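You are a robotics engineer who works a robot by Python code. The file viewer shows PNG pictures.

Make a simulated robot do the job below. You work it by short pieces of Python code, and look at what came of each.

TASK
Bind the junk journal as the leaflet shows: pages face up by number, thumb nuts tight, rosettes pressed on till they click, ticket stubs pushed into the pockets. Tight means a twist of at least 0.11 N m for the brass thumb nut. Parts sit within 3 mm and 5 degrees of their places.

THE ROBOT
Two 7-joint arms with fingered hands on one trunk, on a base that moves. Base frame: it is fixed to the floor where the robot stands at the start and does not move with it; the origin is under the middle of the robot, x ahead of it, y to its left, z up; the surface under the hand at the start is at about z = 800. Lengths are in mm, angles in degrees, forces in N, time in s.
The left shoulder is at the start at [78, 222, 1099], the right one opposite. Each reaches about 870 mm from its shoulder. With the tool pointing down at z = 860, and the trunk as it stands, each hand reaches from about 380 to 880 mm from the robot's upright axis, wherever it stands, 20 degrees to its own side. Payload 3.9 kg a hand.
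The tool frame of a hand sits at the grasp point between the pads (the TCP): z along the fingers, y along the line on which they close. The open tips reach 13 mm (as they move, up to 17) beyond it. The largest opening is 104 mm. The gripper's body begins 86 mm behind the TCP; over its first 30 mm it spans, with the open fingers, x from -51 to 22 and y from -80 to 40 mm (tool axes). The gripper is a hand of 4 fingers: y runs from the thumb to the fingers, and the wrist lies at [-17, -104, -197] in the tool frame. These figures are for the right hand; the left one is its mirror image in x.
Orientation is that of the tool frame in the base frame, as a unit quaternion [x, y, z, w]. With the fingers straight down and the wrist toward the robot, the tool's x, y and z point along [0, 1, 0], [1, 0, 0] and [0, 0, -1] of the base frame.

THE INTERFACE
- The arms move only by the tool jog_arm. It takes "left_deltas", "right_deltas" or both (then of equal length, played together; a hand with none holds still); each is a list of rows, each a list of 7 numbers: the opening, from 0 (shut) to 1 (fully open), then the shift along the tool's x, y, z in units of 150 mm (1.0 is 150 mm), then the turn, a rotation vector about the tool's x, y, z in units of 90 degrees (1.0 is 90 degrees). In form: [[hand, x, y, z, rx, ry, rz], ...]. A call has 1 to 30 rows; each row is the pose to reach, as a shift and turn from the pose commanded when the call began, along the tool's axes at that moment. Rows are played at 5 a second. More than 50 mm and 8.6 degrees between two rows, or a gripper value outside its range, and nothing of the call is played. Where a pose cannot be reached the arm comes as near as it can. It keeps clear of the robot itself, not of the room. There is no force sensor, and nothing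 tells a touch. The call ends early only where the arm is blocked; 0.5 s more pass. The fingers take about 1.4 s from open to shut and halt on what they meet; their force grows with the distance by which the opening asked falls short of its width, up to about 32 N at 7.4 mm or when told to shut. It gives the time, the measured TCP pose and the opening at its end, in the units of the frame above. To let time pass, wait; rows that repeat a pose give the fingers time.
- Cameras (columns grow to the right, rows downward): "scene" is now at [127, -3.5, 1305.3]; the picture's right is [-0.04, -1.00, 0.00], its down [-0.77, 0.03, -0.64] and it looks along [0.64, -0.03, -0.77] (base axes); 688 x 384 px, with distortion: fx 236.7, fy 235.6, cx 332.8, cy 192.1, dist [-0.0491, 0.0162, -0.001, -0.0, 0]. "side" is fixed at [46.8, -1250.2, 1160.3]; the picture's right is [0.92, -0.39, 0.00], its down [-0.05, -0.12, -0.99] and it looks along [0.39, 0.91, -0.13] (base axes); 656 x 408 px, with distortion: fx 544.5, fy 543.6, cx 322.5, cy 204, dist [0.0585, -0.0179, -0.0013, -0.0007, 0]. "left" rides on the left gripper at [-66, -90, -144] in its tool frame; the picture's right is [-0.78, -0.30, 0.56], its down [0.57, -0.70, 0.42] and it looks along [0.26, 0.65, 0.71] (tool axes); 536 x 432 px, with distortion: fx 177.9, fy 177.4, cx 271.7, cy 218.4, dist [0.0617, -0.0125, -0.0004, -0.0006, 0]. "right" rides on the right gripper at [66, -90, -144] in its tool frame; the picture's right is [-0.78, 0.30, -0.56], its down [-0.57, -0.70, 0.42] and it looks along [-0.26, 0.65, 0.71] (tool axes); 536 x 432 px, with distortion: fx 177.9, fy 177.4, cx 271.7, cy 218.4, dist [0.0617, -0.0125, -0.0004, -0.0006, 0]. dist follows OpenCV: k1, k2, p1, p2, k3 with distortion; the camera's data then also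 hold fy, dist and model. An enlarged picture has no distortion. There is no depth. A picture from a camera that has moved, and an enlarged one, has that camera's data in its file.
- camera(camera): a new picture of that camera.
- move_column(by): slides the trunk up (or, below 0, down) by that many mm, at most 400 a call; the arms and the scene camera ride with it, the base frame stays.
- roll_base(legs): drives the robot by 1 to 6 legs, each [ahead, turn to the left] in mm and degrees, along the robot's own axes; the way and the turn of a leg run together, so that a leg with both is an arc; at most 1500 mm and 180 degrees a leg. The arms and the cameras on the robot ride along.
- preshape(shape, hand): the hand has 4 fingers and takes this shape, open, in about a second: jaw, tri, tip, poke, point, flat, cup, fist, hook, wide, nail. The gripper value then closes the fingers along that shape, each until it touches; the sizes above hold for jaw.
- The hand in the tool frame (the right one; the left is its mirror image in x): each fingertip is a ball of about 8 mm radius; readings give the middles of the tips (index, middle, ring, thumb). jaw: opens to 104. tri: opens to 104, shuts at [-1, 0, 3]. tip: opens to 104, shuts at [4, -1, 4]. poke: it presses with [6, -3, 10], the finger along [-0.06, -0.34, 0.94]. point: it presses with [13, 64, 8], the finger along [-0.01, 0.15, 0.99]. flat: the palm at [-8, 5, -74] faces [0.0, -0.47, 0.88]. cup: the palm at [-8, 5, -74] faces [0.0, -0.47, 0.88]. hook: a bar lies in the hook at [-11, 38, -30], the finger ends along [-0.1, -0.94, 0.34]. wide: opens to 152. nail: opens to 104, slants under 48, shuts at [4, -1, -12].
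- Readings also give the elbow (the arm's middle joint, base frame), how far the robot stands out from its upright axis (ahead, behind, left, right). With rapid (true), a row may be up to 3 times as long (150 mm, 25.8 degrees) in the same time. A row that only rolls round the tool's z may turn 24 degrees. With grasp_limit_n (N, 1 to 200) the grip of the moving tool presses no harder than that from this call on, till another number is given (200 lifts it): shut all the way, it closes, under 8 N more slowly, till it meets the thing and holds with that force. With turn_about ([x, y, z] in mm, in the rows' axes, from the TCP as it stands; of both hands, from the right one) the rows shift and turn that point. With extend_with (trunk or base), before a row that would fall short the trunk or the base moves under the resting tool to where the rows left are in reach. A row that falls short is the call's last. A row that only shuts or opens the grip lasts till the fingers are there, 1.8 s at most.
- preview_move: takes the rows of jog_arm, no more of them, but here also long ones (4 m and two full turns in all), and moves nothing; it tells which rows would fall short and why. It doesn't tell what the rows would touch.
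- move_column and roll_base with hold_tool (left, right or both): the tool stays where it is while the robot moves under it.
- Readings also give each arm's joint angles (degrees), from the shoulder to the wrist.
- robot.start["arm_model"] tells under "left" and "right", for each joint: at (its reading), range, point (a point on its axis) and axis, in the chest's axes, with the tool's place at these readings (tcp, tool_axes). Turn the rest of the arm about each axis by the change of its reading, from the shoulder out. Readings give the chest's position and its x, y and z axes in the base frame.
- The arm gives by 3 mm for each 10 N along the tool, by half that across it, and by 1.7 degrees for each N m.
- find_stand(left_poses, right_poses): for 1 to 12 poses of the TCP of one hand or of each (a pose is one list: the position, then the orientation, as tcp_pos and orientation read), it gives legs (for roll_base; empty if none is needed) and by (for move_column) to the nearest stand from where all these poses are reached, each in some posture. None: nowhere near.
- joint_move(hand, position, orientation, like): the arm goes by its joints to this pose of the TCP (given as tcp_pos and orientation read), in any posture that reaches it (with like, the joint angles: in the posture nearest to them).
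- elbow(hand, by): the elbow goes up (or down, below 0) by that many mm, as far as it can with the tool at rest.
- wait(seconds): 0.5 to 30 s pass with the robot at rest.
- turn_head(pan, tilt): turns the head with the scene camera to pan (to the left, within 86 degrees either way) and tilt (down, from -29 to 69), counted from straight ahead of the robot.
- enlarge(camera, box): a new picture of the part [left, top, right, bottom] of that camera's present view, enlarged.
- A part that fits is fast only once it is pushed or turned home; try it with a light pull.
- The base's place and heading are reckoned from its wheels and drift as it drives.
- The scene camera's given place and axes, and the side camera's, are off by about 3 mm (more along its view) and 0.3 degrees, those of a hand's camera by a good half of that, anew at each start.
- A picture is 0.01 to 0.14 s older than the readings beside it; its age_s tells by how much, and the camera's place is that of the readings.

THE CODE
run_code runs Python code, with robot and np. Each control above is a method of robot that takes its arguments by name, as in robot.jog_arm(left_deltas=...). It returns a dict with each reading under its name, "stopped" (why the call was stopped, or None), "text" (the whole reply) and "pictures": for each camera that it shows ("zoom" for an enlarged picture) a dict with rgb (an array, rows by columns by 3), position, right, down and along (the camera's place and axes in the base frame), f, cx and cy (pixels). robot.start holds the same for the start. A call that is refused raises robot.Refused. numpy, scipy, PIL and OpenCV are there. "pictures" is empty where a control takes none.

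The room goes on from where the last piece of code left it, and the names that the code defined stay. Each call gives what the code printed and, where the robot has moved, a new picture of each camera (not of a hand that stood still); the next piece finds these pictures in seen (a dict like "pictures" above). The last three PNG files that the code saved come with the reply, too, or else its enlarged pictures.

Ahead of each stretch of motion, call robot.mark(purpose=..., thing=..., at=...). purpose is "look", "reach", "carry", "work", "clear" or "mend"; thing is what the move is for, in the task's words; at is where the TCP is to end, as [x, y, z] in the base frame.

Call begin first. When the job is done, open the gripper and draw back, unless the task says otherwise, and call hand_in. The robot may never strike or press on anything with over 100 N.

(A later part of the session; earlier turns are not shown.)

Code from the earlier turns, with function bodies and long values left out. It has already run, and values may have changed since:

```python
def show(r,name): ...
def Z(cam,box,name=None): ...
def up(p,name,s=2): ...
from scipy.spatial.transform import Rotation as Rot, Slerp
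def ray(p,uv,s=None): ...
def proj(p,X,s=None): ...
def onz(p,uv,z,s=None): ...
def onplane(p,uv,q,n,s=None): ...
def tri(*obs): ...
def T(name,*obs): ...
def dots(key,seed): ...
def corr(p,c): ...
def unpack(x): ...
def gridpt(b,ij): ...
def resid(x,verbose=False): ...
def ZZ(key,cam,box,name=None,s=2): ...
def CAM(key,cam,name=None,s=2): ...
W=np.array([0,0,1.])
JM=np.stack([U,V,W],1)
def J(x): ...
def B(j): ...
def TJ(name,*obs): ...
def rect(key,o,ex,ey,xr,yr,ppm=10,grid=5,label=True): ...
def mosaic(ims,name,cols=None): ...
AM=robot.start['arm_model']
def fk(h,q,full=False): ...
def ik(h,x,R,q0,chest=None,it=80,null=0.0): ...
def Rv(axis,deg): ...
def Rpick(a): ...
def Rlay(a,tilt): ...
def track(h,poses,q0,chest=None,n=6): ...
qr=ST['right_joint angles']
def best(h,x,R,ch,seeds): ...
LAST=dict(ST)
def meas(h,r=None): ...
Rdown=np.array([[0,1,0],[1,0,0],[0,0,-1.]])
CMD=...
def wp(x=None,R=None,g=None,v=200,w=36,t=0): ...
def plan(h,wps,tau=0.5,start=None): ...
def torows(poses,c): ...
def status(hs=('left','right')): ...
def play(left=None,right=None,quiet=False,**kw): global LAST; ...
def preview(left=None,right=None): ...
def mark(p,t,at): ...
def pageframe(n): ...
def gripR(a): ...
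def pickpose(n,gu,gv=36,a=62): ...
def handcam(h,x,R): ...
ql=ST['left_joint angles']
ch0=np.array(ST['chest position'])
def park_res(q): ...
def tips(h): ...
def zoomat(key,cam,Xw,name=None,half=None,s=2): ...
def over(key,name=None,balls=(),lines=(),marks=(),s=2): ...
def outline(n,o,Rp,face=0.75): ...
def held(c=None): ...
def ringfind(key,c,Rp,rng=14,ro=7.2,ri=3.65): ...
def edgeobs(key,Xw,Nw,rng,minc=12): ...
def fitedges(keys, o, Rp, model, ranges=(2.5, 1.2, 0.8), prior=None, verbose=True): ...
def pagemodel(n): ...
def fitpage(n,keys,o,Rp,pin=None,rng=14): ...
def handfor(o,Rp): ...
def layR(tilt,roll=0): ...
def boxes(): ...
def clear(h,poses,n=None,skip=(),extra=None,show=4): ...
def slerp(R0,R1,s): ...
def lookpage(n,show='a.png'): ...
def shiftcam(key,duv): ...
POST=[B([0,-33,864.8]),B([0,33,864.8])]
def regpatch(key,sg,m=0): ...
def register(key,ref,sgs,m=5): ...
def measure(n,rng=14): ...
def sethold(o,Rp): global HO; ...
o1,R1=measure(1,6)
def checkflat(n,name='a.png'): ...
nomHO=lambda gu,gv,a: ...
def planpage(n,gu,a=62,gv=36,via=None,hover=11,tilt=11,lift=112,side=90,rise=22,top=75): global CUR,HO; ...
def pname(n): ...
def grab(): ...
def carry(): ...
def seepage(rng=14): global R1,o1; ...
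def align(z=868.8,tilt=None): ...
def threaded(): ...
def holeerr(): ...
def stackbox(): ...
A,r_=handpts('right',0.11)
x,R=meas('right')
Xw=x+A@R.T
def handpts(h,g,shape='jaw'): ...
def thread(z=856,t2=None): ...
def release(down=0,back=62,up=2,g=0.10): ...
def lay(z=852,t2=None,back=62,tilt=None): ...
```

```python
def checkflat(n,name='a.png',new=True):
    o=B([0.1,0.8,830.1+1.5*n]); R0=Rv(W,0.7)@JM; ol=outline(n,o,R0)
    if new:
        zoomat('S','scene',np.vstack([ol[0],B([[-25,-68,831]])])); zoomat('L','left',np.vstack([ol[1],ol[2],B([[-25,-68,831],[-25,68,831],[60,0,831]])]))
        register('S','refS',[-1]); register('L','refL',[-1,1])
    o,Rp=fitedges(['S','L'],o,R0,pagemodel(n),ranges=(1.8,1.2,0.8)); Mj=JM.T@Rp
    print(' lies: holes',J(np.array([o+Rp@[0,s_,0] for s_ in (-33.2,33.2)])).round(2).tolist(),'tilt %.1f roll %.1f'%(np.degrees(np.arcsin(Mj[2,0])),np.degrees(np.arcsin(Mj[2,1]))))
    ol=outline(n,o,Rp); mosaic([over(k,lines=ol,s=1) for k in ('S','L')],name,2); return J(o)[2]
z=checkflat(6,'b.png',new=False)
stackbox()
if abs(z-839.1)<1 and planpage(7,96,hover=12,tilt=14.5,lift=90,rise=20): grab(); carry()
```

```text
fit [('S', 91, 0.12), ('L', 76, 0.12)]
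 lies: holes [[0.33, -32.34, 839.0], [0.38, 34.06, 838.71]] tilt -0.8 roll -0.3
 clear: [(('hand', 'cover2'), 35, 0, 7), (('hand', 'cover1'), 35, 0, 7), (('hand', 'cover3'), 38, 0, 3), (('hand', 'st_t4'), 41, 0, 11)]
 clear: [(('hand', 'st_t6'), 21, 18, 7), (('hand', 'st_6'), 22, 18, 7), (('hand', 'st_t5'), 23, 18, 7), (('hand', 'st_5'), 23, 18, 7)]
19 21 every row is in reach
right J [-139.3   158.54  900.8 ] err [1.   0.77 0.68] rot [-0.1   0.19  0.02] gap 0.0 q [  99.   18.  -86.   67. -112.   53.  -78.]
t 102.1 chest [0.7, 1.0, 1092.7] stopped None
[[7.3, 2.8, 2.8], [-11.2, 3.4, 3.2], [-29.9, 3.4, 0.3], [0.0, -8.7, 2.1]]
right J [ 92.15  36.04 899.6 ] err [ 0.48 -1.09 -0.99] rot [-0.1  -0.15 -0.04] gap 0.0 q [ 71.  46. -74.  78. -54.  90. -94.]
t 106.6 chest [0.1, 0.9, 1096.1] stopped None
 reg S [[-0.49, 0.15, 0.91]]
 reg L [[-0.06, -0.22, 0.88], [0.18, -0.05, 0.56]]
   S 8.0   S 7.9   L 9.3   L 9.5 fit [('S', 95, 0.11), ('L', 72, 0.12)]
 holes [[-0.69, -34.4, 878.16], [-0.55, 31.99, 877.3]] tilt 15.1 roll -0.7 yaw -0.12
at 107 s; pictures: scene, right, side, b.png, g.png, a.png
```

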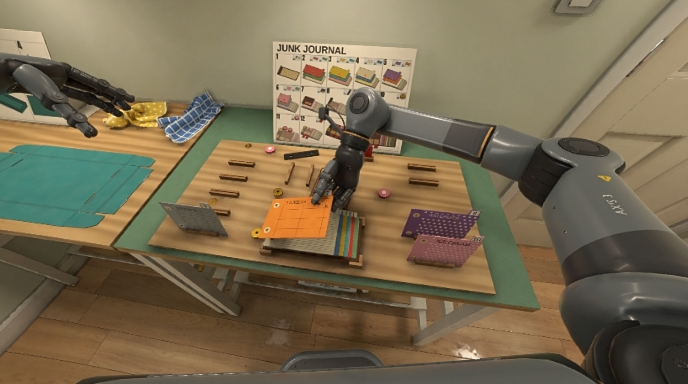

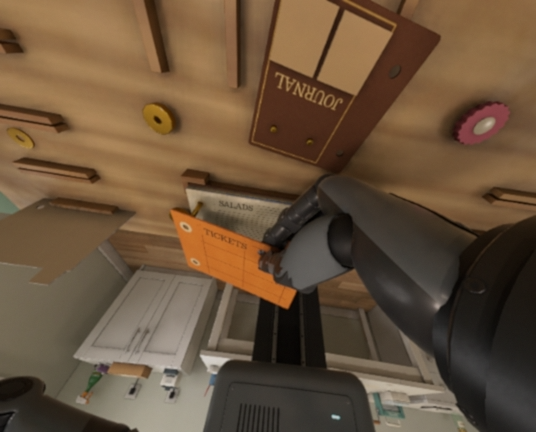

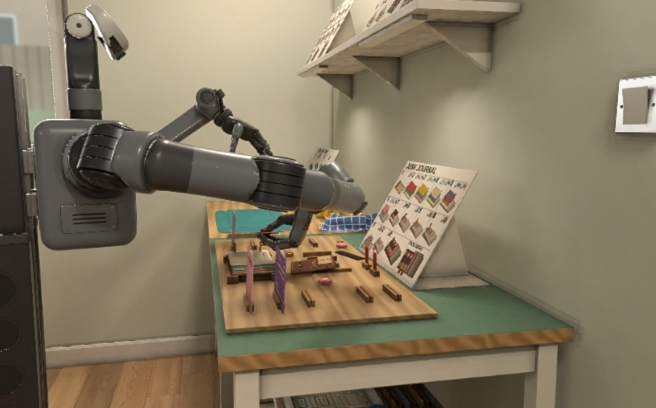

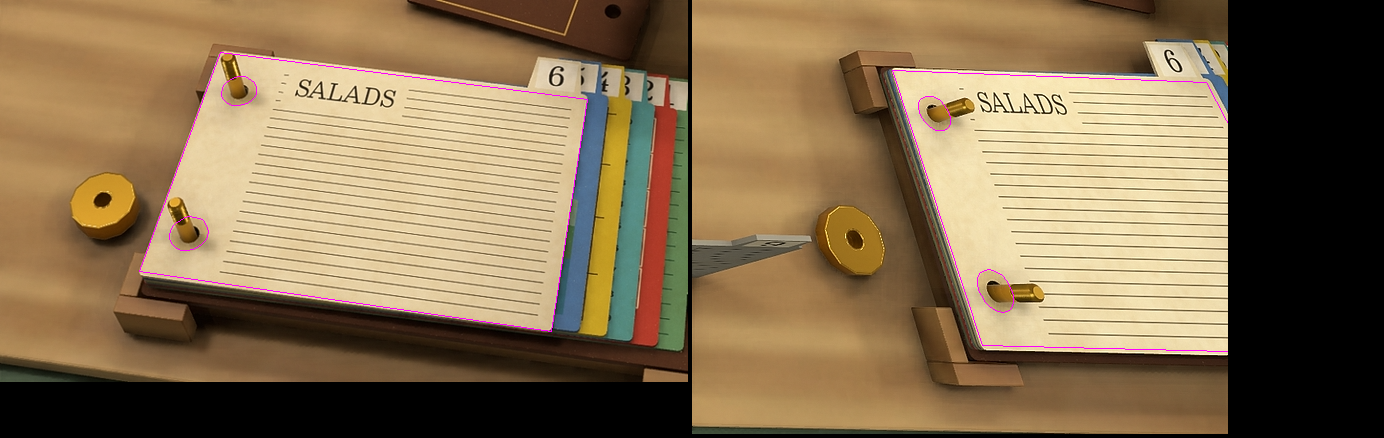

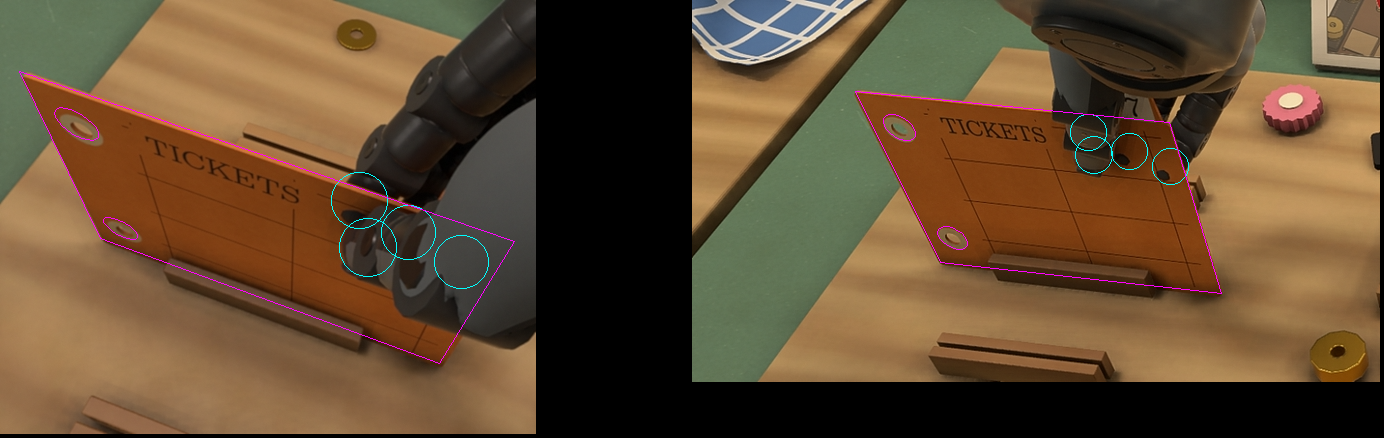

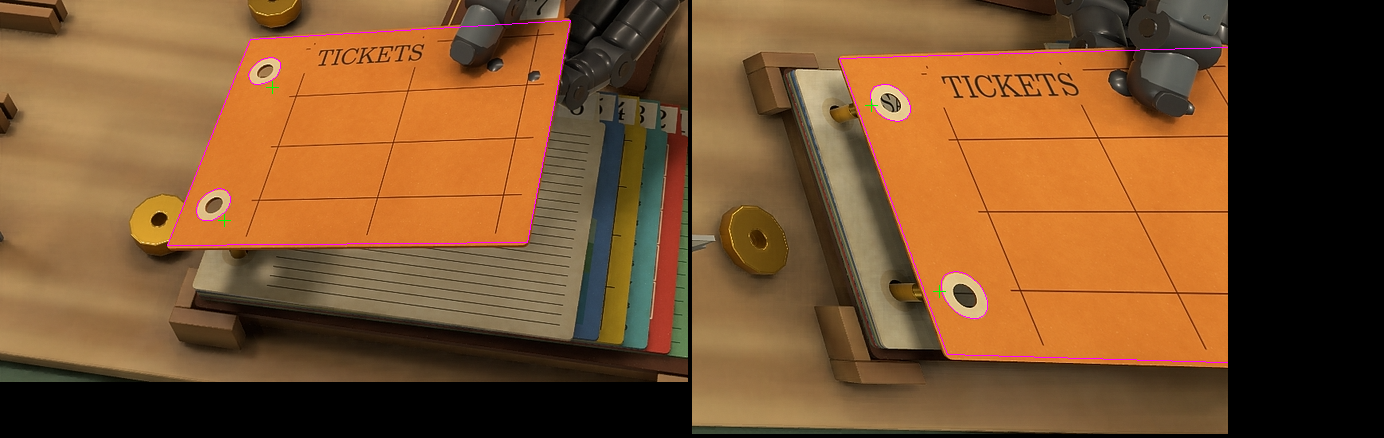

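```python
lay(856.5,t2=16.5,tilt=14.5)
stackbox()
DEV=Rot.from_rotvec([3.6,-1.8,5.8],degrees=True).as_matrix()
planpage(8,87,hover=12,tilt=15,side=50,top=70)
```

```text
dev [ 3.95 -1.88  6.33] [-1.69 -1.84  1.38]
right J [ 92.58  37.54 889.1 ] err [ 0.11 -0.69 -2.02] rot [ 0.03 -0.36 -0.06] gap 0.0 q [ 70.  46. -74.  78. -55.  89. -95.]
t 107.5 chest [0.3, 1.0, 1096.1] stopped None
 reg S [[-0.63, 0.1, 0.89]]
 reg L [[-0.07, -0.25, 0.84], [0.16, -0.03, 0.55]]
   S 8.3   S 8.1   L 9.7   L 9.2 fit [('S', 94, 0.11), ('L', 71, 0.12)]
 holes [[-0.31, -32.32, 868.34], [-0.11, 34.08, 868.28]] tilt 14.7 roll -0.0 yaw -0.17
 clear: [(('hand', 'st_t6'), 3, 5, 7), (('hand', 'st_t5'), 6, 5, 7)]
right J [ 92.07  38.06 881.4 ] err [ 0.27  0.46 -0.84] rot [ 0.23  0.1  -0.1 ] gap 0.0 q [ 70.  45. -75.  78. -56.  89. -95.]
t 109.0 chest [0.2, 0.9, 1096.1] stopped None
 reg S [[-0.55, 0.23, 0.84]]
 reg L [[-0.08, -0.13, 0.82], [0.1, 0.05, 0.53]]
   S 1.4   S 1.3   L 1.8   L 1.8 fit [('S', 89, 0.14), ('L', 69, 0.13)]
 holes [[-0.37, -33.58, 857.18], [-0.3, 32.82, 857.42]] tilt 15.7 roll 0.2 yaw -0.06
 clear: [(('hand', 'st_t6'), 3, 1, 7), (('hand', 'st_t5'), 5, 1, 7)]
right J [121.81  91.37 899.  ] err [ 1.55  0.18 -0.47] rot [0.16 0.16 0.08] gap 12.6 q [  72.   45.  -75.   67.  -55.   96. -102.]
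t 111.9 chest [0.2, 1.0, 1096.1] stopped None
 reg S [[-0.57, 0.18, 0.96]]
 reg L [[-0.09, -0.23, 0.93], [0.08, -0.02, 0.57]]
 fit [('S', 89, 0.12), ('L', 69, 0.12)]
 lies: holes [[0.61, -32.32, 840.3], [0.15, 34.08, 840.05]] tilt -1.2 roll -0.2
 clear: [(('hand', 'tab10'), 17, 17, 17), (('hand', 'p10'), 21, 17, 16), (('hand', 'cover2'), 36, 0, 7), (('hand', 'cover1'), 36, 0, 7)]
 clear: [(('hand', 'st_t7'), 18, 18, 7), (('hand', 'st_7'), 19, 18, 7), (('hand', 'st_t6'), 20, 18, 7), (('hand', 'st_6'), 20, 18, 7)]
19 21 every row is in reach
at 112 s; pictures: scene, right, side, a.png
```

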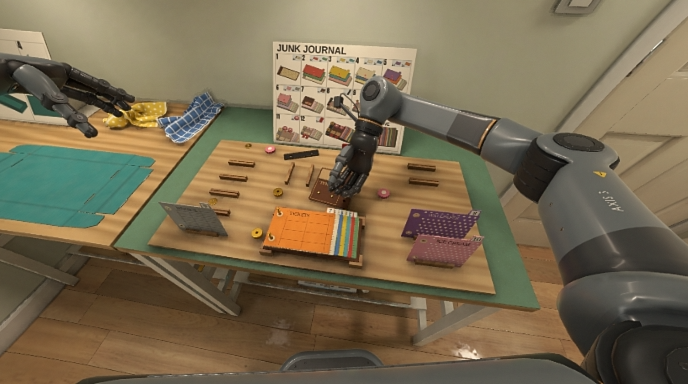

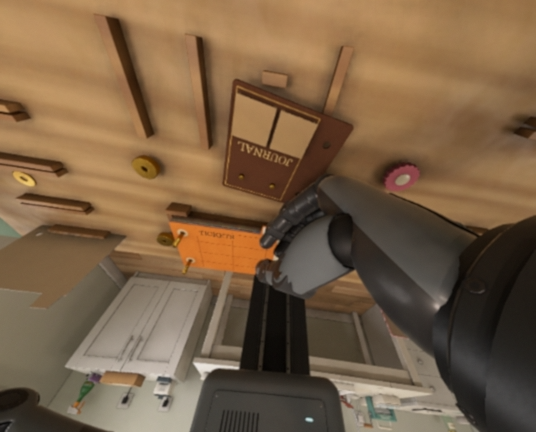

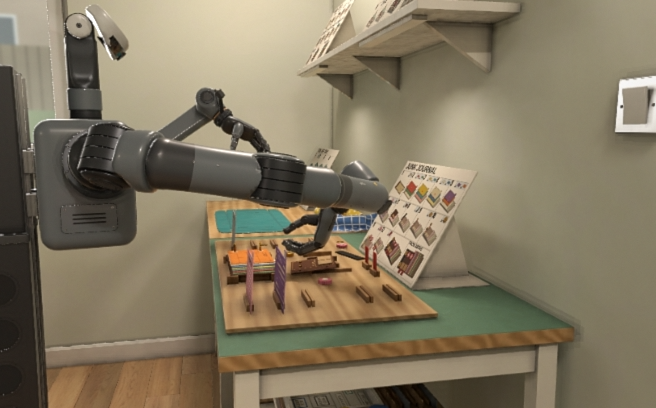

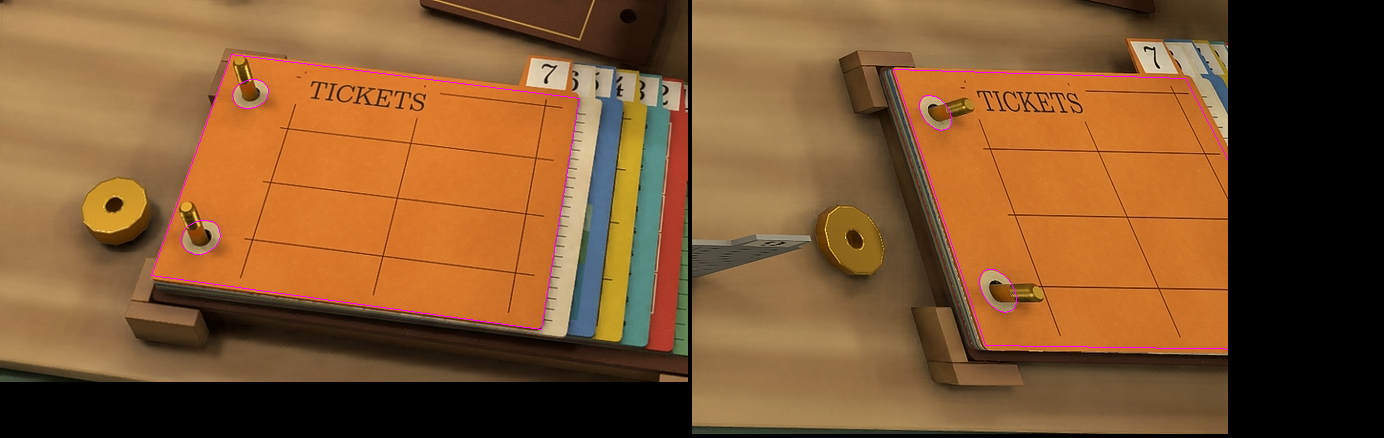

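```python
def Ryaw(psi): return Rv(W,psi)@Rdown     # psi: heading of the tool's y in the base frame
def yawrange(h,x,ch,seed,psi0,step=10):
    q,e,m,el=ik(h,x,Ryaw(psi0),seed,ch,it=80,null=0.4)
    if e>1: return None
    lim=[]
    for sg in (-1,1):
        qq=q.copy(); ps=psi0
        while abs(ps-psi0)<400:
            q2,e,m,el=ik(h,x,Ryaw(ps+sg*step),qq,ch,it=25,null=0.4)
            if e>1 or m<3 or np.abs(q2-qq).max()>45: break
            qq=q2; ps+=sg*step
        lim.append(ps)
    return lim
for dz in (0,100,170):
    ch=ch0+[0,0,dz]; print('dz',dz)
    for nm,j in [('cover',(105,178,838)),('cover set',(55,-30,860)),('post F',(0,33,865)),('post N',(0,-33,865)),('strip',(-8,280,818)),('w1',(-196,64,818)),('w2',(-187,298,818)),('rosR',(247,153,820)),('rosL',(-110,284,820))]:
        x=B(j); print('  %-9s'%nm,'R',yawrange('right',x,ch,qr,-10),'Rflip',yawrange('right',x,ch,[60,60,-30,100,70,-90,30],30),'L',yawrange('left',x,ch,ql,10),'Lflip',yawrange('left',x,ch,[30,80,0,110,80,-85,20],-30))
```

```text
dz 0
  cover     R [-130, 40] Rflip [-100, 180] L [-40, 110] Lflip [-170, 100]
  cover set R [-310, 70] Rflip [-50, 270] L [0, 290] Lflip None
  post F    R [-410, 60] Rflip [-80, 250] L [-40, 300] Lflip None
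  post N    R [-410, 70] Rflip [-60, 270] L [10, 300] Lflip None
  strip     R [-40, 30] Rflip [-50, 80] L [-20, 80] Lflip [-90, 80]
  w1        R [-10, 50] Rflip [-10, 100] L [-10, 330] Lflip [-210, 100]
  w2        R None Rflip None L [0, 70] Lflip [-60, 80]
  rosR      R [-310, 30] Rflip [-80, 230] L [-50, 80] Lflip [-150, 90]
  rosL      R None Rflip [10, 30] L [-10, 80] Lflip [-80, 90]
dz 100
  cover     R [-120, 40] Rflip [-100, 160] L [-40, 100] Lflip [-150, 100]
  cover set R [-300, 170] Rflip [-40, 270] L [-90, 320] Lflip [-30, 70]
  post F    R [-410, 60] Rflip [-60, 250] L [-50, 300] Lflip [-250, 70]
  post N    R [-400, 170] Rflip [-40, 270] L [-50, 300] Lflip None
  strip     R [-20, 20] Rflip [-30, 60] L [-20, 60] Lflip [-80, 70]
  w1        R None Rflip [10, 90] L [-20, 330] Lflip [-210, 120]
  w2        R None Rflip None L [0, 60] Lflip [-50, 70]
  rosR      R [-310, 30] Rflip [-90, 230] L [-50, 60] Lflip [-140, 70]
  rosL      R None Rflip None L [-10, 70] Lflip [-70, 80]
dz 170
  cover     R [-100, 40] Rflip [-110, 140] L [-40, 90] Lflip [-130, 90]
  cover set R [-300, 160] Rflip [-50, 270] L [-110, 320] Lflip [-280, 80]
  post F    R [-130, 150] Rflip [-50, 240] L [-80, 300] Lflip [-250, 80]
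  post N    R [-300, 160] Rflip [-40, 260] L [-80, 330] Lflip [-280, 90]
  strip     R None Rflip [-10, 50] L [-20, 50] Lflip [-70, 50]
  w1        R None Rflip [30, 70] L [-50, 410] Lflip [-210, 180]
  w2        R None Rflip None L [10, 40] Lflip [-30, 50]
  rosR      R [-310, 80] Rflip [-110, 220] L [-50, 40] Lflip [-120, 50]
  rosL      R None Rflip None L [-10, 50] Lflip [-50, 60]
at 112 s; pictures: none, as the robot has not moved
```

```python
qn=LAST['right_joint angles']
for dz in (0,100,140,180):
    ch=ch0+[0,0,dz]; out=[]
    for n,gu,lift in ((8,87,70),(9,78,50),(10,70,50)):
        xg,Rg=pickpose(n,gu); xl=B([gu,37,890]); Rl=Rlay(62,15)
        q0=ik('right',*CMD['right'][:2],qn,ch,null=.3)[0]
        tr=track('right',[(xg-Rg[:,2]*48+[0,0,20],Rg),(xg,Rg),(xg+[0,0,lift],Rg),(xl+[0,0,50],Rl),(xl,Rl)],q0,ch,n=8)
        out.append((n,round(max(t[1] for t in tr)),round(min(t[2] for t in tr)),tr[1][0].round().tolist(),tr[1][3].round().tolist()))
    print(dz); [print('   ',o) for o in out]
```

```text
0
    (8, 0, 2, [81.0, 137.0, -108.0, 139.0, -74.0, 24.0, -156.0], [-29.0, -468.0, 1201.0])
    (9, 0, 24, [117.0, 12.0, -94.0, 90.0, -110.0, 60.0, -44.0], [343.0, -122.0, 1232.0])
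    (10, 89, 0, [78.0, 147.0, -112.0, 144.0, -72.0, 24.0, -166.0], [-72.0, -440.0, 1207.0])
100
    (8, 0, 6, [37.0, 120.0, -76.0, 132.0, -101.0, 4.0, -124.0], [67.0, -487.0, 1318.0])
    (9, 0, 26, [110.0, 3.0, -101.0, 85.0, -120.0, 56.0, -36.0], [348.0, -93.0, 1277.0])
    (10, 536, 0, [63.0, 129.0, -105.0, 143.0, -124.0, 8.0, -109.0], [15.0, -478.0, 1319.0])
140
    (8, 558, 0, [44.0, 113.0, -82.0, 131.0, -139.0, 9.0, -87.0], [88.0, -498.0, 1331.0])
    (9, 0, 22, [105.0, -1.0, -104.0, 81.0, -125.0, 55.0, -34.0], [349.0, -85.0, 1288.0])
    (10, 500, 0, [-35.0, 130.0, -27.0, 134.0, -68.0, -27.0, -155.0], [137.0, -462.0, 1385.0])
180
    (8, 531, 0, [51.0, 105.0, -109.0, 123.0, -62.0, -13.0, -172.0], [110.0, -505.0, 1339.0])
    (9, 0, 19, [100.0, -4.0, -106.0, 77.0, -130.0, 55.0, -33.0], [347.0, -79.0, 1296.0])
    (10, 135, 0, [55.0, 111.0, -103.0, 143.0, -164.0, 21.0, -48.0], [93.0, -501.0, 1360.0])
at 112 s; pictures: none, as the robot has not moved
```

```python
for dx,dz in ((-50,0),(-80,0),(-110,0),(-80,-50),(-80,50)):
    ch=ch0+[dx,0,dz]; out=[]
    for n,gu,lift in ((8,87,70),(9,78,50),(10,70,50)):
        xg,Rg=pickpose(n,gu); xl=B([gu,37,890]); Rl=Rlay(62,15)
        q0=ik('right',*CMD['right'][:2],qn,ch,null=.3)[0]
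        tr=track('right',[(xg-Rg[:,2]*48+[0,0,20],Rg),(xg,Rg),(xg+[0,0,lift],Rg),(xl+[0,0,50],Rl),(xl,Rl)],q0,ch,n=8)
        out.append((n,round(max(t[1] for t in tr)),[round(t[2]) for t in tr],tr[1][0].round().tolist(),tr[4][0].round().tolist()))
    print(dx,dz); [print('   ',o) for o in out]
xg,Rg=pickpose(10,70); r=robot.find_stand(right_poses=[list(map(float,np.r_[x,Rot.from_matrix(R).as_quat()])) for x,R in [(xg,Rg),(xg+[0,0,60],Rg),(B([70,37,890]),Rlay(62,18))]]); print(r['text'])
```

```text
-50 0
    (8, 0, [15, 13, 13, 17, 18], [72.0, 125.0, -95.0, 131.0, -73.0, 22.0, -149.0], [81.0, 35.0, -93.0, 56.0, -39.0, 96.0, -105.0])
    (9, 0, [27, 36, 36, 17, 18], [113.0, 13.0, -94.0, 82.0, -110.0, 57.0, -53.0], [81.0, 34.0, -93.0, 55.0, -39.0, 96.0, -105.0])
    (10, 0, [1, 2, 1, 6, 18], [76.0, 137.0, -102.0, 142.0, -77.0, 22.0, -150.0], [82.0, 32.0, -93.0, 53.0, -39.0, 96.0, -105.0])
-80 0
    (8, 0, [16, 18, 18, 12, 13], [65.0, 119.0, -85.0, 125.0, -72.0, 22.0, -147.0], [82.0, 29.0, -95.0, 43.0, -38.0, 101.0, -110.0])
    (9, 0, [23, 36, 36, 12, 12], [111.0, 13.0, -94.0, 77.0, -109.0, 55.0, -58.0], [82.0, 27.0, -95.0, 41.0, -37.0, 101.0, -110.0])
    (10, 0, [8, 7, 6, 12, 12], [70.0, 129.0, -93.0, 137.0, -78.0, 21.0, -144.0], [83.0, 25.0, -95.0, 39.0, -37.0, 101.0, -110.0])
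-110 0
    (8, 1316, [17, 18, 24, 5, 5], [54.0, 113.0, -73.0, 119.0, -72.0, 24.0, -145.0], [83.0, 17.0, -102.0, 21.0, -32.0, 109.0, -117.0])
    (9, 1108, [23, 35, 35, 4, 4], [109.0, 12.0, -94.0, 71.0, -108.0, 53.0, -64.0], [84.0, 14.0, -107.0, 16.0, -27.0, 110.0, -119.0])
    (10, 1385, [13, 12, 11, 3, 3], [64.0, 123.0, -84.0, 132.0, -78.0, 22.0, -140.0], [85.0, 11.0, -126.0, 12.0, -8.0, 111.0, -121.0])
-80 -50
    (8, 0, [19, 18, 18, 10, 10], [77.0, 123.0, -89.0, 126.0, -69.0, 31.0, -147.0], [87.0, 32.0, -96.0, 47.0, -34.0, 102.0, -107.0])
    (9, 0, [20, 39, 39, 9, 10], [114.0, 16.0, -91.0, 78.0, -104.0, 58.0, -63.0], [87.0, 30.0, -96.0, 45.0, -34.0, 103.0, -107.0])
    (10, 0, [8, 6, 6, 9, 10], [84.0, 134.0, -97.0, 138.0, -73.0, 33.0, -146.0], [87.0, 28.0, -96.0, 43.0, -33.0, 103.0, -107.0])
-80 50
    (8, 0, [14, 16, 18, 14, 14], [49.0, 114.0, -76.0, 123.0, -78.0, 16.0, -143.0], [77.0, 24.0, -94.0, 36.0, -41.0, 100.0, -113.0])
    (9, 0, [25, 32, 32, 13, 14], [108.0, 9.0, -98.0, 75.0, -113.0, 52.0, -54.0], [78.0, 22.0, -94.0, 34.0, -41.0, 100.0, -114.0])
    (10, 0, [9, 9, 7, 12, 14], [48.0, 123.0, -78.0, 134.0, -88.0, 12.0, -133.0], [78.0, 20.0, -94.0, 31.0, -40.0, 101.0, -114.0])
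legs: [[0.0, -90.0], [-75.0, 0.0], [0.0, 90.0]]
by: 0.0
at 112 s; pictures: scene, side
```

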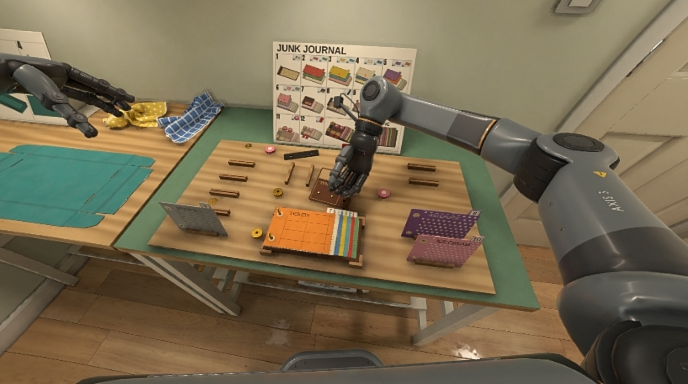

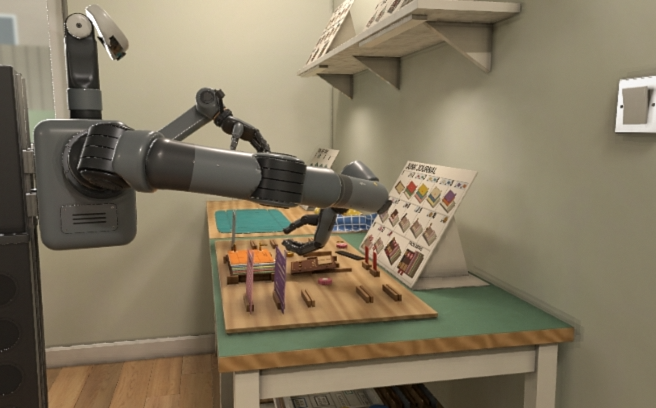

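```python
rng_=np.random.default_rng(0); rg=np.array(AM['right']['range'])
def postures(h,x,R,ch,N=14):
    rg=np.array(AM[h]['range']); out=[]
    for k in range(N):
        q,e,m,el=ik(h,x,R,rg[:,0]+(rg[:,1]-rg[:,0])*(0.15+0.7*rng_.random(7)),ch,it=70,null=0.4)
        if e<1 and not any(np.abs(q-o[1]).max()<35 for o in out): out.append((m,q,el))
    return sorted(out,key=lambda o:-o[0])
for dz in (0,-80):
  for a in (15,30,45,62,80):
    xg,Rg=pickpose(10,76,30,a); print(dz,a,[(round(m),q.round().astype(int).tolist(),el.round().astype(int).tolist()) for m,q,el in postures('right',xg,Rg,ch0+[0,0,dz])[:3]])
```

```text
0 15 [(16, [-3, 130, -57, 128, -118, -58, -81], [90, -460, 1264]), (9, [154, 88, 138, 122, -115, -64, -87], [133, -461, 1273]), (0, [-66, 55, 17, 130, -25, 36, 148], [-139, -430, 1051])]
0 30 [(6, [147, 68, 141, 130, -102, -65, -97], [192, -399, 1326]), (1, [-39, 13, 36, 132, -88, 76, -171], [-104, -291, 870])]
0 45 [(6, [134, 33, 141, 138, -82, -81, -102], [296, -254, 1327]), (6, [-43, 26, 38, 138, -93, 70, -165], [-117, -348, 907])]
0 62 []
0 80 []
-80 15 [(12, [149, 59, 135, 131, -102, -85, -84], [204, -362, 1270]), (11, [-31, 9, 43, 133, -79, 82, -158], [-68, -280, 766])]
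-80 30 [(8, [145, 37, 133, 136, -93, -89, -87], [249, -265, 1285]), (7, [-32, 20, 46, 137, -83, 81, -156], [-74, -333, 787])]
-80 45 [(2, [144, 15, 129, 142, -86, -91, -86], [269, -159, 1270])]
-80 62 [(0, [-36, 50, 54, 144, -91, 80, -144], [-63, -449, 886])]
-80 80 []
at 112 s; pictures: none, as the robot has not moved
```

```python
def resync(hs=('left','right')):
    for h in hs:
        x,R=meas(h); CMD[h]=[x,R,CMD[h][2]]
mark('reach','page 8 (purple)',CMD['right'][0])
LAST=robot.roll_base(legs=[[-70,0]],hold_tool='both'); status(); print(LAST['robot x, y, heading'])
resync()
checkflat(7)
ZZ('S2','scene',[200,120,500,290]); over('S2','b.png',lines=sum([outline(n,*pageframe(n)) for n in (8,9,10)],[]),marks=POST+[B([247.2,153.1,824.3]),B([-110.1,283.8,824.9]),B([-39.4,268.4,816])])
```

```text
left J [-269.69   36.24 1084.8 ] err [ 0.05  1.33 -0.2 ] rot [ 0.23  0.17 -0.11] gap 103.7 q [  30.   74.    6.   77.  -84.   84. -158.]
right J [120.98  90.91 899.7 ] err [ 0.73 -0.29  0.23] rot [ 0.13  0.23 -0.1 ] gap 12.6 q [  78.   30.  -78.   36.  -55.  105. -115.]
t 114.1 chest [-69.5, -1.1, 1094.0] stopped None
[-69.2, 1.8, 0.2]
 reg S [[-0.71, 0.18, 0.95]]
 reg L [[1.24, 0.19, 0.94], [1.37, 0.45, 0.56]]
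 fit [('S', 86, 0.1), ('L', 70, 0.12)]
 lies: holes [[0.66, -32.29, 840.31], [0.17, 34.1, 839.94]] tilt -0.9 roll -0.3
at 114 s; pictures: scene, side, a.png, b.png
```

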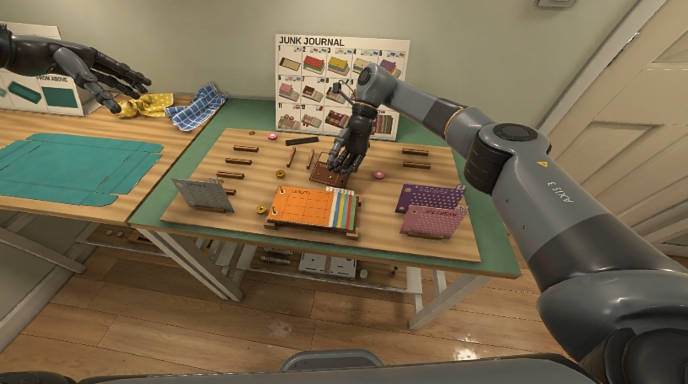

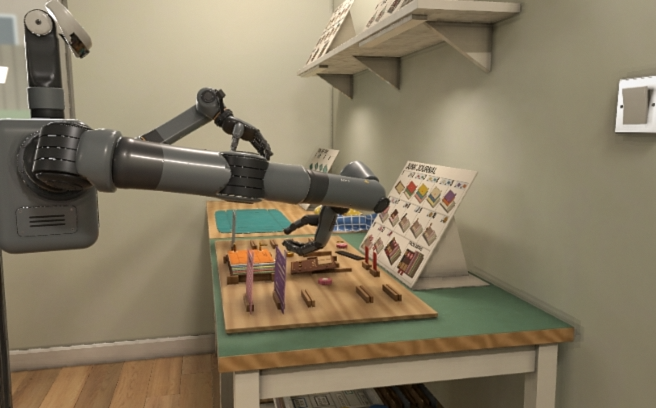

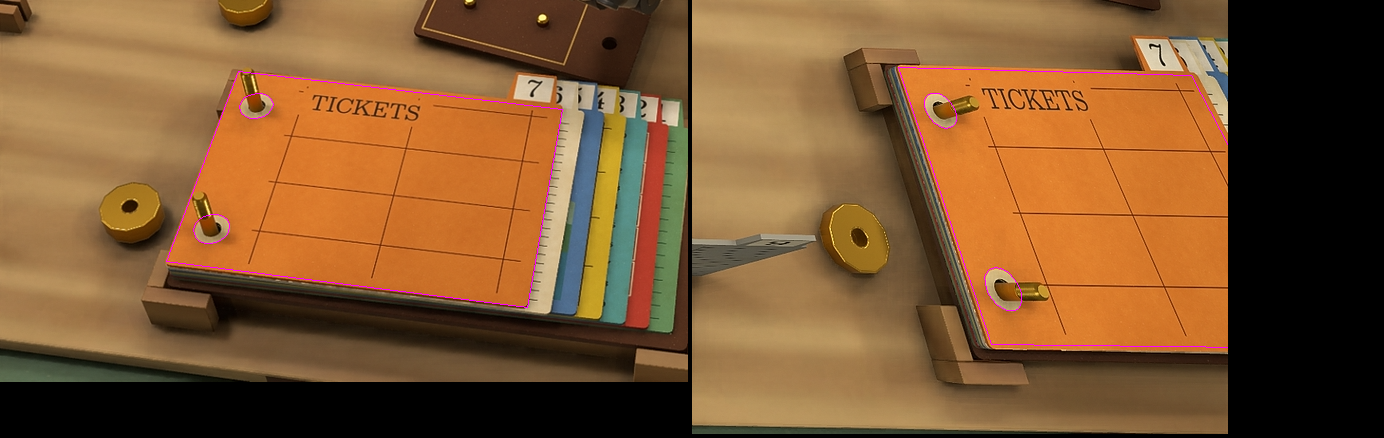

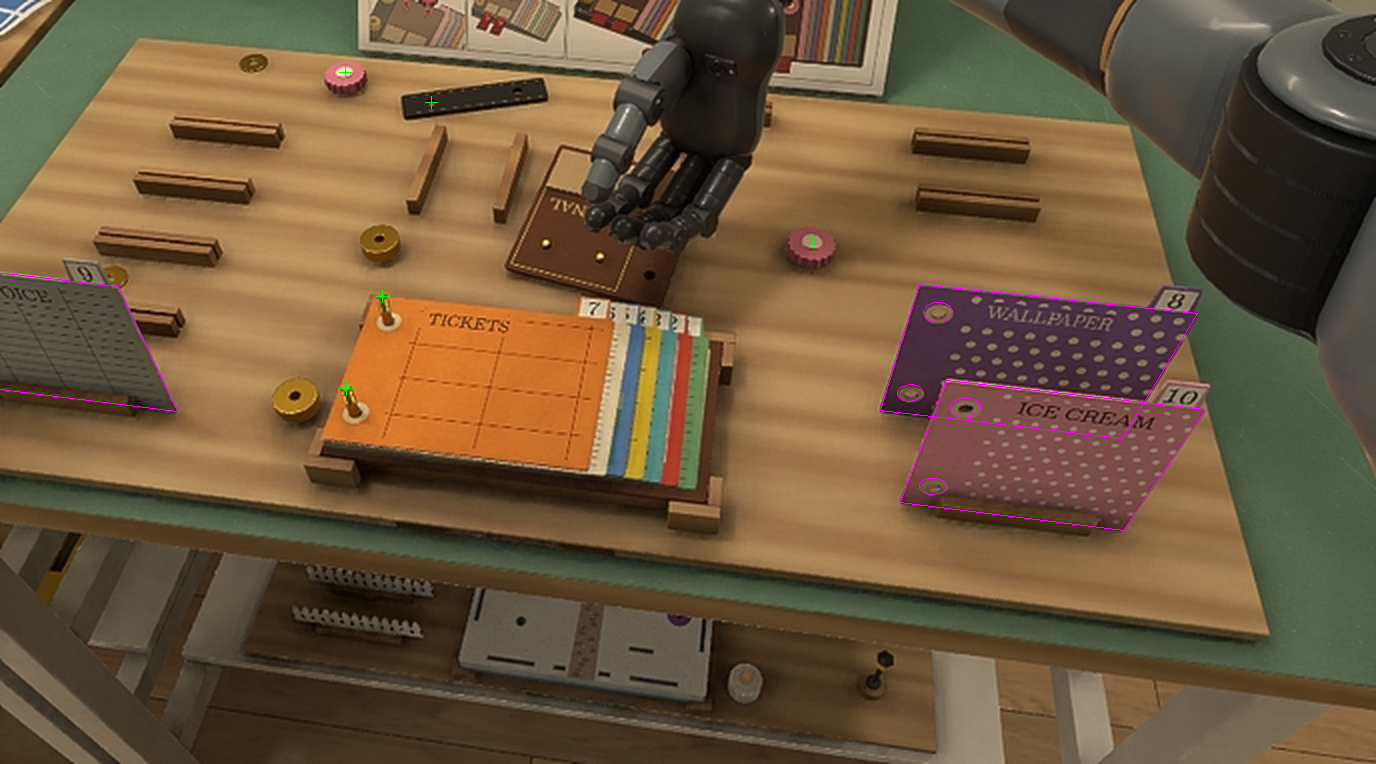

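```python
if planpage(8,87,hover=12,tilt=15,side=60,top=60,lift=112,rise=15): grab(); carry()
```

```text
clear: [(('hand', 'tab10'), 17, 17, 17), (('hand', 'p10'), 21, 17, 16), (('hand', 'cover2'), 36, 0, 7), (('hand', 'cover1'), 36, 0, 7)]
 clear: [(('hand', 'st_t7'), 18, 18, 7), (('hand', 'st_7'), 19, 18, 7), (('hand', 'st_t6'), 20, 18, 7), (('hand', 'st_6'), 20, 18, 7)]
19 21 every row is in reach
right J [391.43  36.73 899.6 ] err [ 0.83 -1.14 -0.52] rot [-0.09 -0.15 -0.05] gap 0.2 q [  55.  121.  -77.  127.  -68.   20. -149.]
t 119.3 chest [-69.2, 0.0, 1095.9] stopped None
[[6.5, 4.5, 4.4], [-10.3, 5.0, 2.9], [-29.8, 5.5, 0.6], [0.6, -7.7, 1.4]]
right J [ 82.96  36.73 896.5 ] err [ 0.19 -0.4  -2.57] rot [ 0.43 -0.08  0.25] gap 0.2 q [  73.   33.  -71.   53.  -59.   99. -103.]
t 124.1 chest [-69.6, -0.4, 1097.0] stopped None
 reg S [[-0.67, -0.07, 0.91]]
 reg L [[1.13, 0.04, 0.86], [1.3, 0.27, 0.57]]
   S 7.0   S 6.7   L 9.1   L 8.1 fit [('S', 97, 0.1), ('L', 83, 0.13)]
 holes [[-0.22, -32.18, 878.73], [-0.68, 34.21, 878.18]] tilt 13.8 roll -0.5 yaw 0.40
at 124 s; pictures: scene, right, side, g.png, a.png
```

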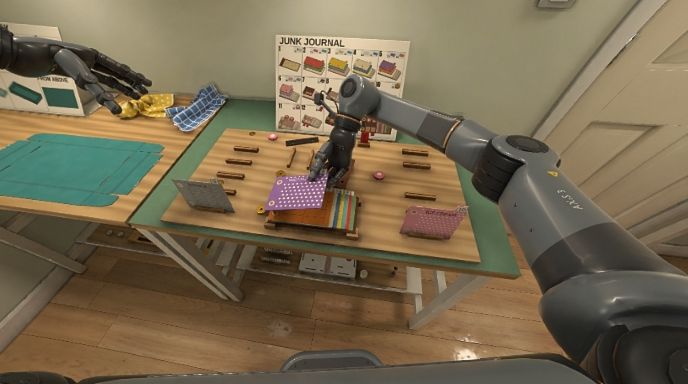

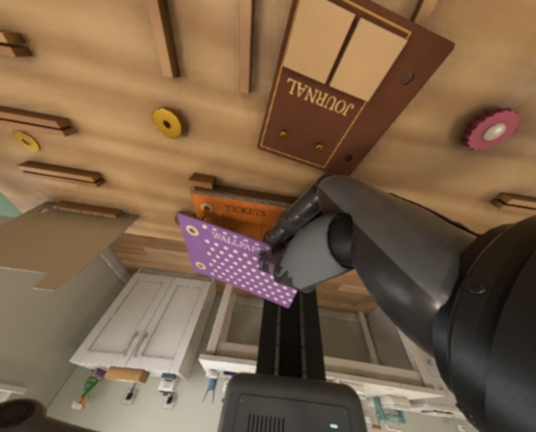

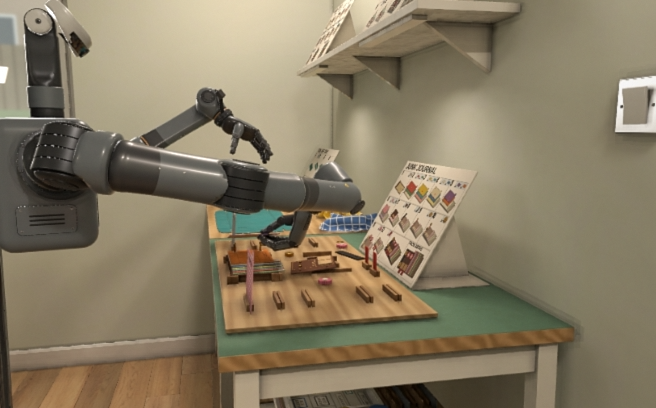

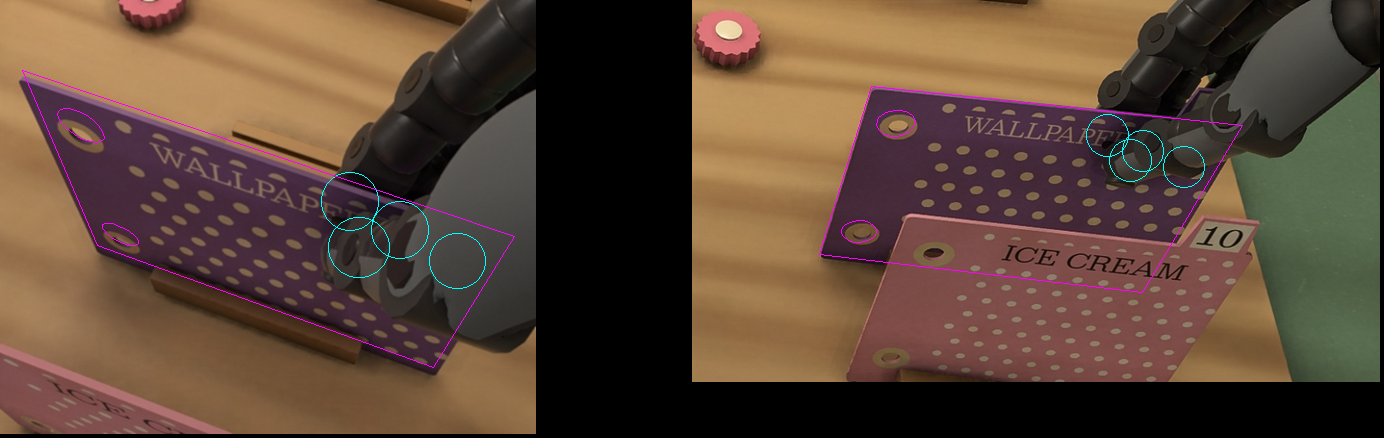

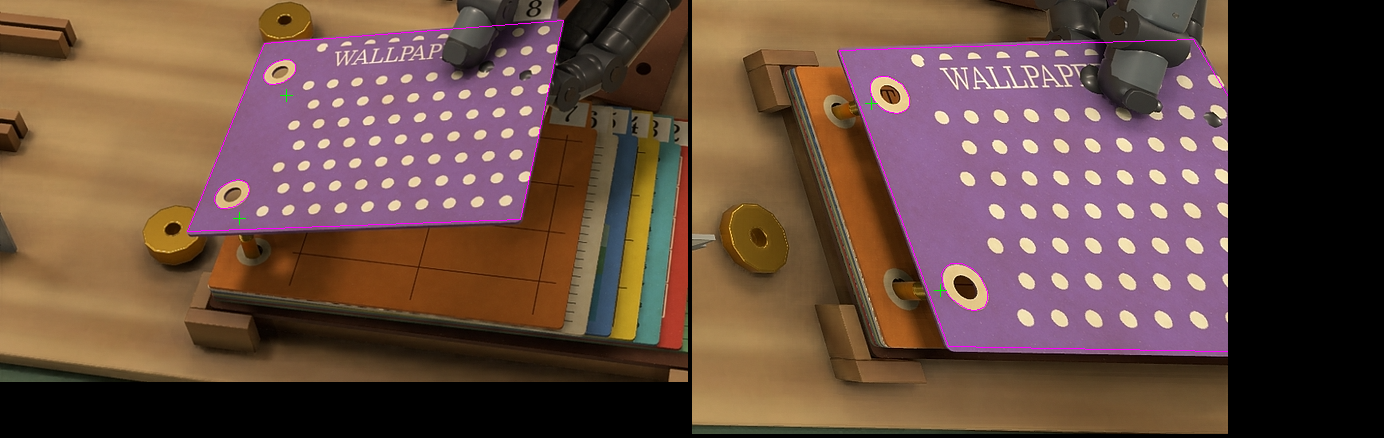

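```python
lay(857,t2=18,tilt=15,back=58)
stackbox()
planpage(9,78,hover=12,tilt=15.5,side=70,top=50,lift=60,rise=10)
```

```text
dev [ 4.52 -2.23  4.92] [-0.54  0.42 -1.  ]
right J [ 82.75  35.16 890.5 ] err [-0.26 -0.2  -0.95] rot [0.12 0.02 0.02] gap 0.2 q [  73.   33.  -72.   54.  -59.   98. -102.]
t 125.0 chest [-69.6, -0.4, 1097.0] stopped None
 reg S [[-0.75, -0.1, 0.88]]
 reg L [[0.64, -0.75, 0.8], [0.52, -0.62, 0.58]]
   S 7.0   S 6.9   L 8.6   L 7.7 fit [('S', 95, 0.09), ('L', 75, 0.13)]
 holes [[-0.8, -33.01, 870.39], [-0.84, 33.39, 869.57]] tilt 15.1 roll -0.7 yaw 0.03
 clear: [(('hand', 'st_t7'), 4, 3, 7), (('hand', 'st_7'), 5, 3, 7)]
right J [ 81.6   35.35 882.8 ] err [-1.04  0.49 -0.35] rot [ 0.31 -0.03  0.18] gap 0.2 q [  74.   32.  -73.   53.  -61.   99. -101.]
t 126.5 chest [-69.6, -0.5, 1097.0] stopped None
 reg S [[-0.63, -0.01, 0.86]]
 reg L [[0.63, -0.66, 0.85], [0.48, -0.59, 0.56]]
   S 1.7   S 1.6   L 2.6   L 2.8 fit [('S', 90, 0.11), ('L', 77, 0.11)]
 holes [[0.2, -32.72, 857.44], [0.33, 33.68, 857.28]] tilt 17.4 roll -0.1 yaw -0.12
 clear: [(('hand', 'st_t7'), 5, 1, 7), (('hand', 'st_7'), 6, 1, 7)]
right J [108.08  84.89 899.6 ] err [-1.04  0.34 -1.93] rot [0.21 0.1  0.18] gap 10.7 q [  78.   28.  -74.   37.  -60.  106. -110.]
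t 128.5 chest [-69.6, -0.3, 1097.0] stopped None
 reg S [[-0.75, -0.06, 0.88]]
 reg L [[0.74, -0.76, 0.81], [0.54, -0.84, 0.52]]
 fit [('S', 92, 0.11), ('L', 72, 0.11)]
 lies: holes [[0.41, -31.95, 841.64], [-0.26, 34.44, 841.22]] tilt -0.6 roll -0.4
 clear: [(('hand', 'st_t8'), 39, 0, 6), (('hand', 'st_t7'), 40, 0, 6), (('hand', 'cover1'), 40, 0, 7), (('hand', 'st_t6'), 41, 0, 6)]
 clear: [(('hand', 'st_t8'), 15, 16, 7), (('hand', 'st_8'), 16, 16, 7), (('hand', 'st_t7'), 17, 16, 7), (('hand', 'st_7'), 18, 16, 7)]
19 19 every row is in reach
at 129 s; pictures: scene, right, side, a.png
```

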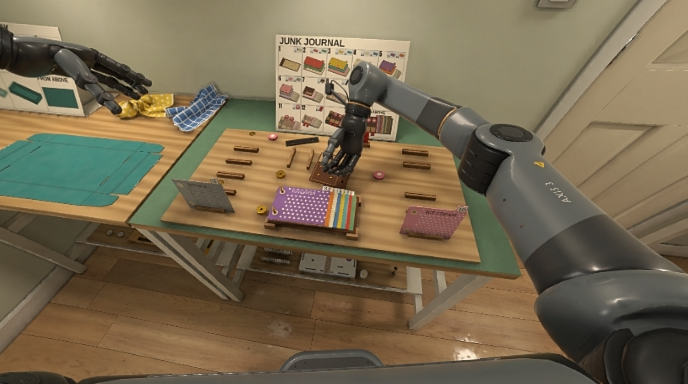

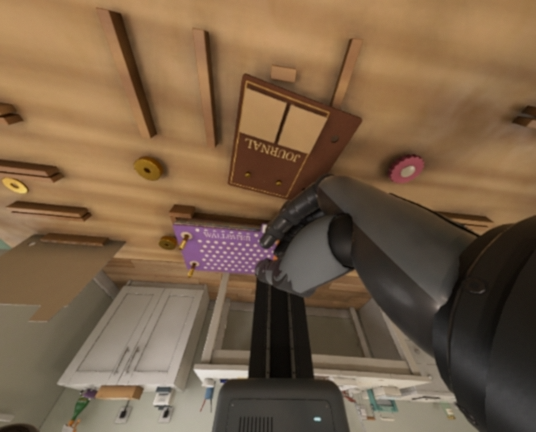

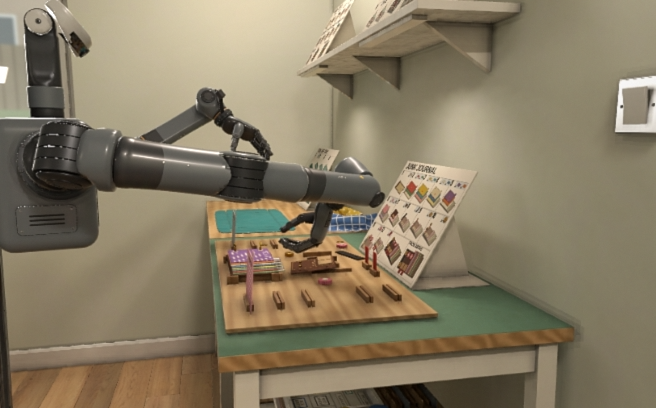

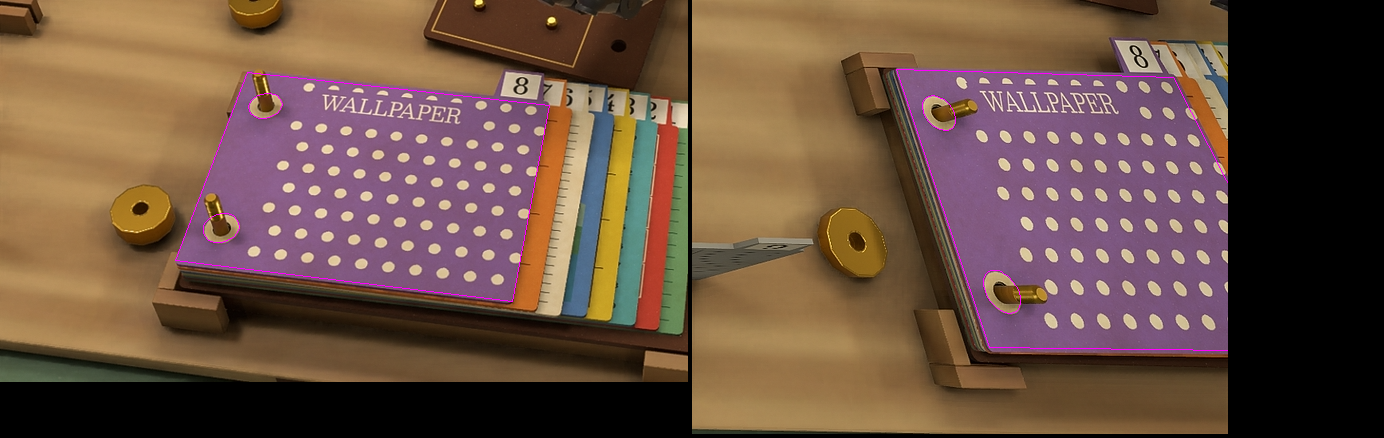

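```python
m=clear('right',CUR['p2'][2:-3],9,skip=('p9','tab9','plate','table'))
if m>11 and CUR['ok']: grab(); carry()
```

```text
clear: [(('page', 'posts'), 34, 13, 14), (('hand', 'st_t8'), 39, 13, 7), (('hand', 'st_t7'), 40, 13, 7), (('hand', 'st_8'), 41, 13, 7)]
right J [-149.44  -22.57  898.8 ] err [-0.24 -0.44 -1.32] rot [-0.15 -0.21  0.04] gap 0.0 q [ 103.   13.  -85.   80. -117.   63.  -60.]
t 134.1 chest [-69.1, -0.1, 1095.2] stopped None
[[6.8, 3.1, 3.2], [-11.3, 5.2, 2.7], [-29.9, 4.6, 1.2], [0.2, -6.7, 1.3]]
right J [ 74.32  37.72 895.4 ] err [ 0.42  0.6  -1.98] rot [-0.13 -0.18  0.16] gap 0.0 q [  74.   31.  -72.   51.  -58.   99. -103.]
t 138.2 chest [-69.2, -0.3, 1095.2] stopped None
 reg S [[-0.66, -0.17, 0.87]]
 reg L [[0.61, -0.74, 0.73], [0.42, -0.79, 0.52]]
   S 5.4   S 5.1   L 5.7   L 5.5 fit [('S', 94, 0.1), ('L', 83, 0.15)]
 holes [[-2.21, -30.89, 880.25], [-1.19, 35.48, 878.69]] tilt 13.8 roll -1.3 yaw -0.88
at 138 s; pictures: scene, right, side, g.png, a.png
```

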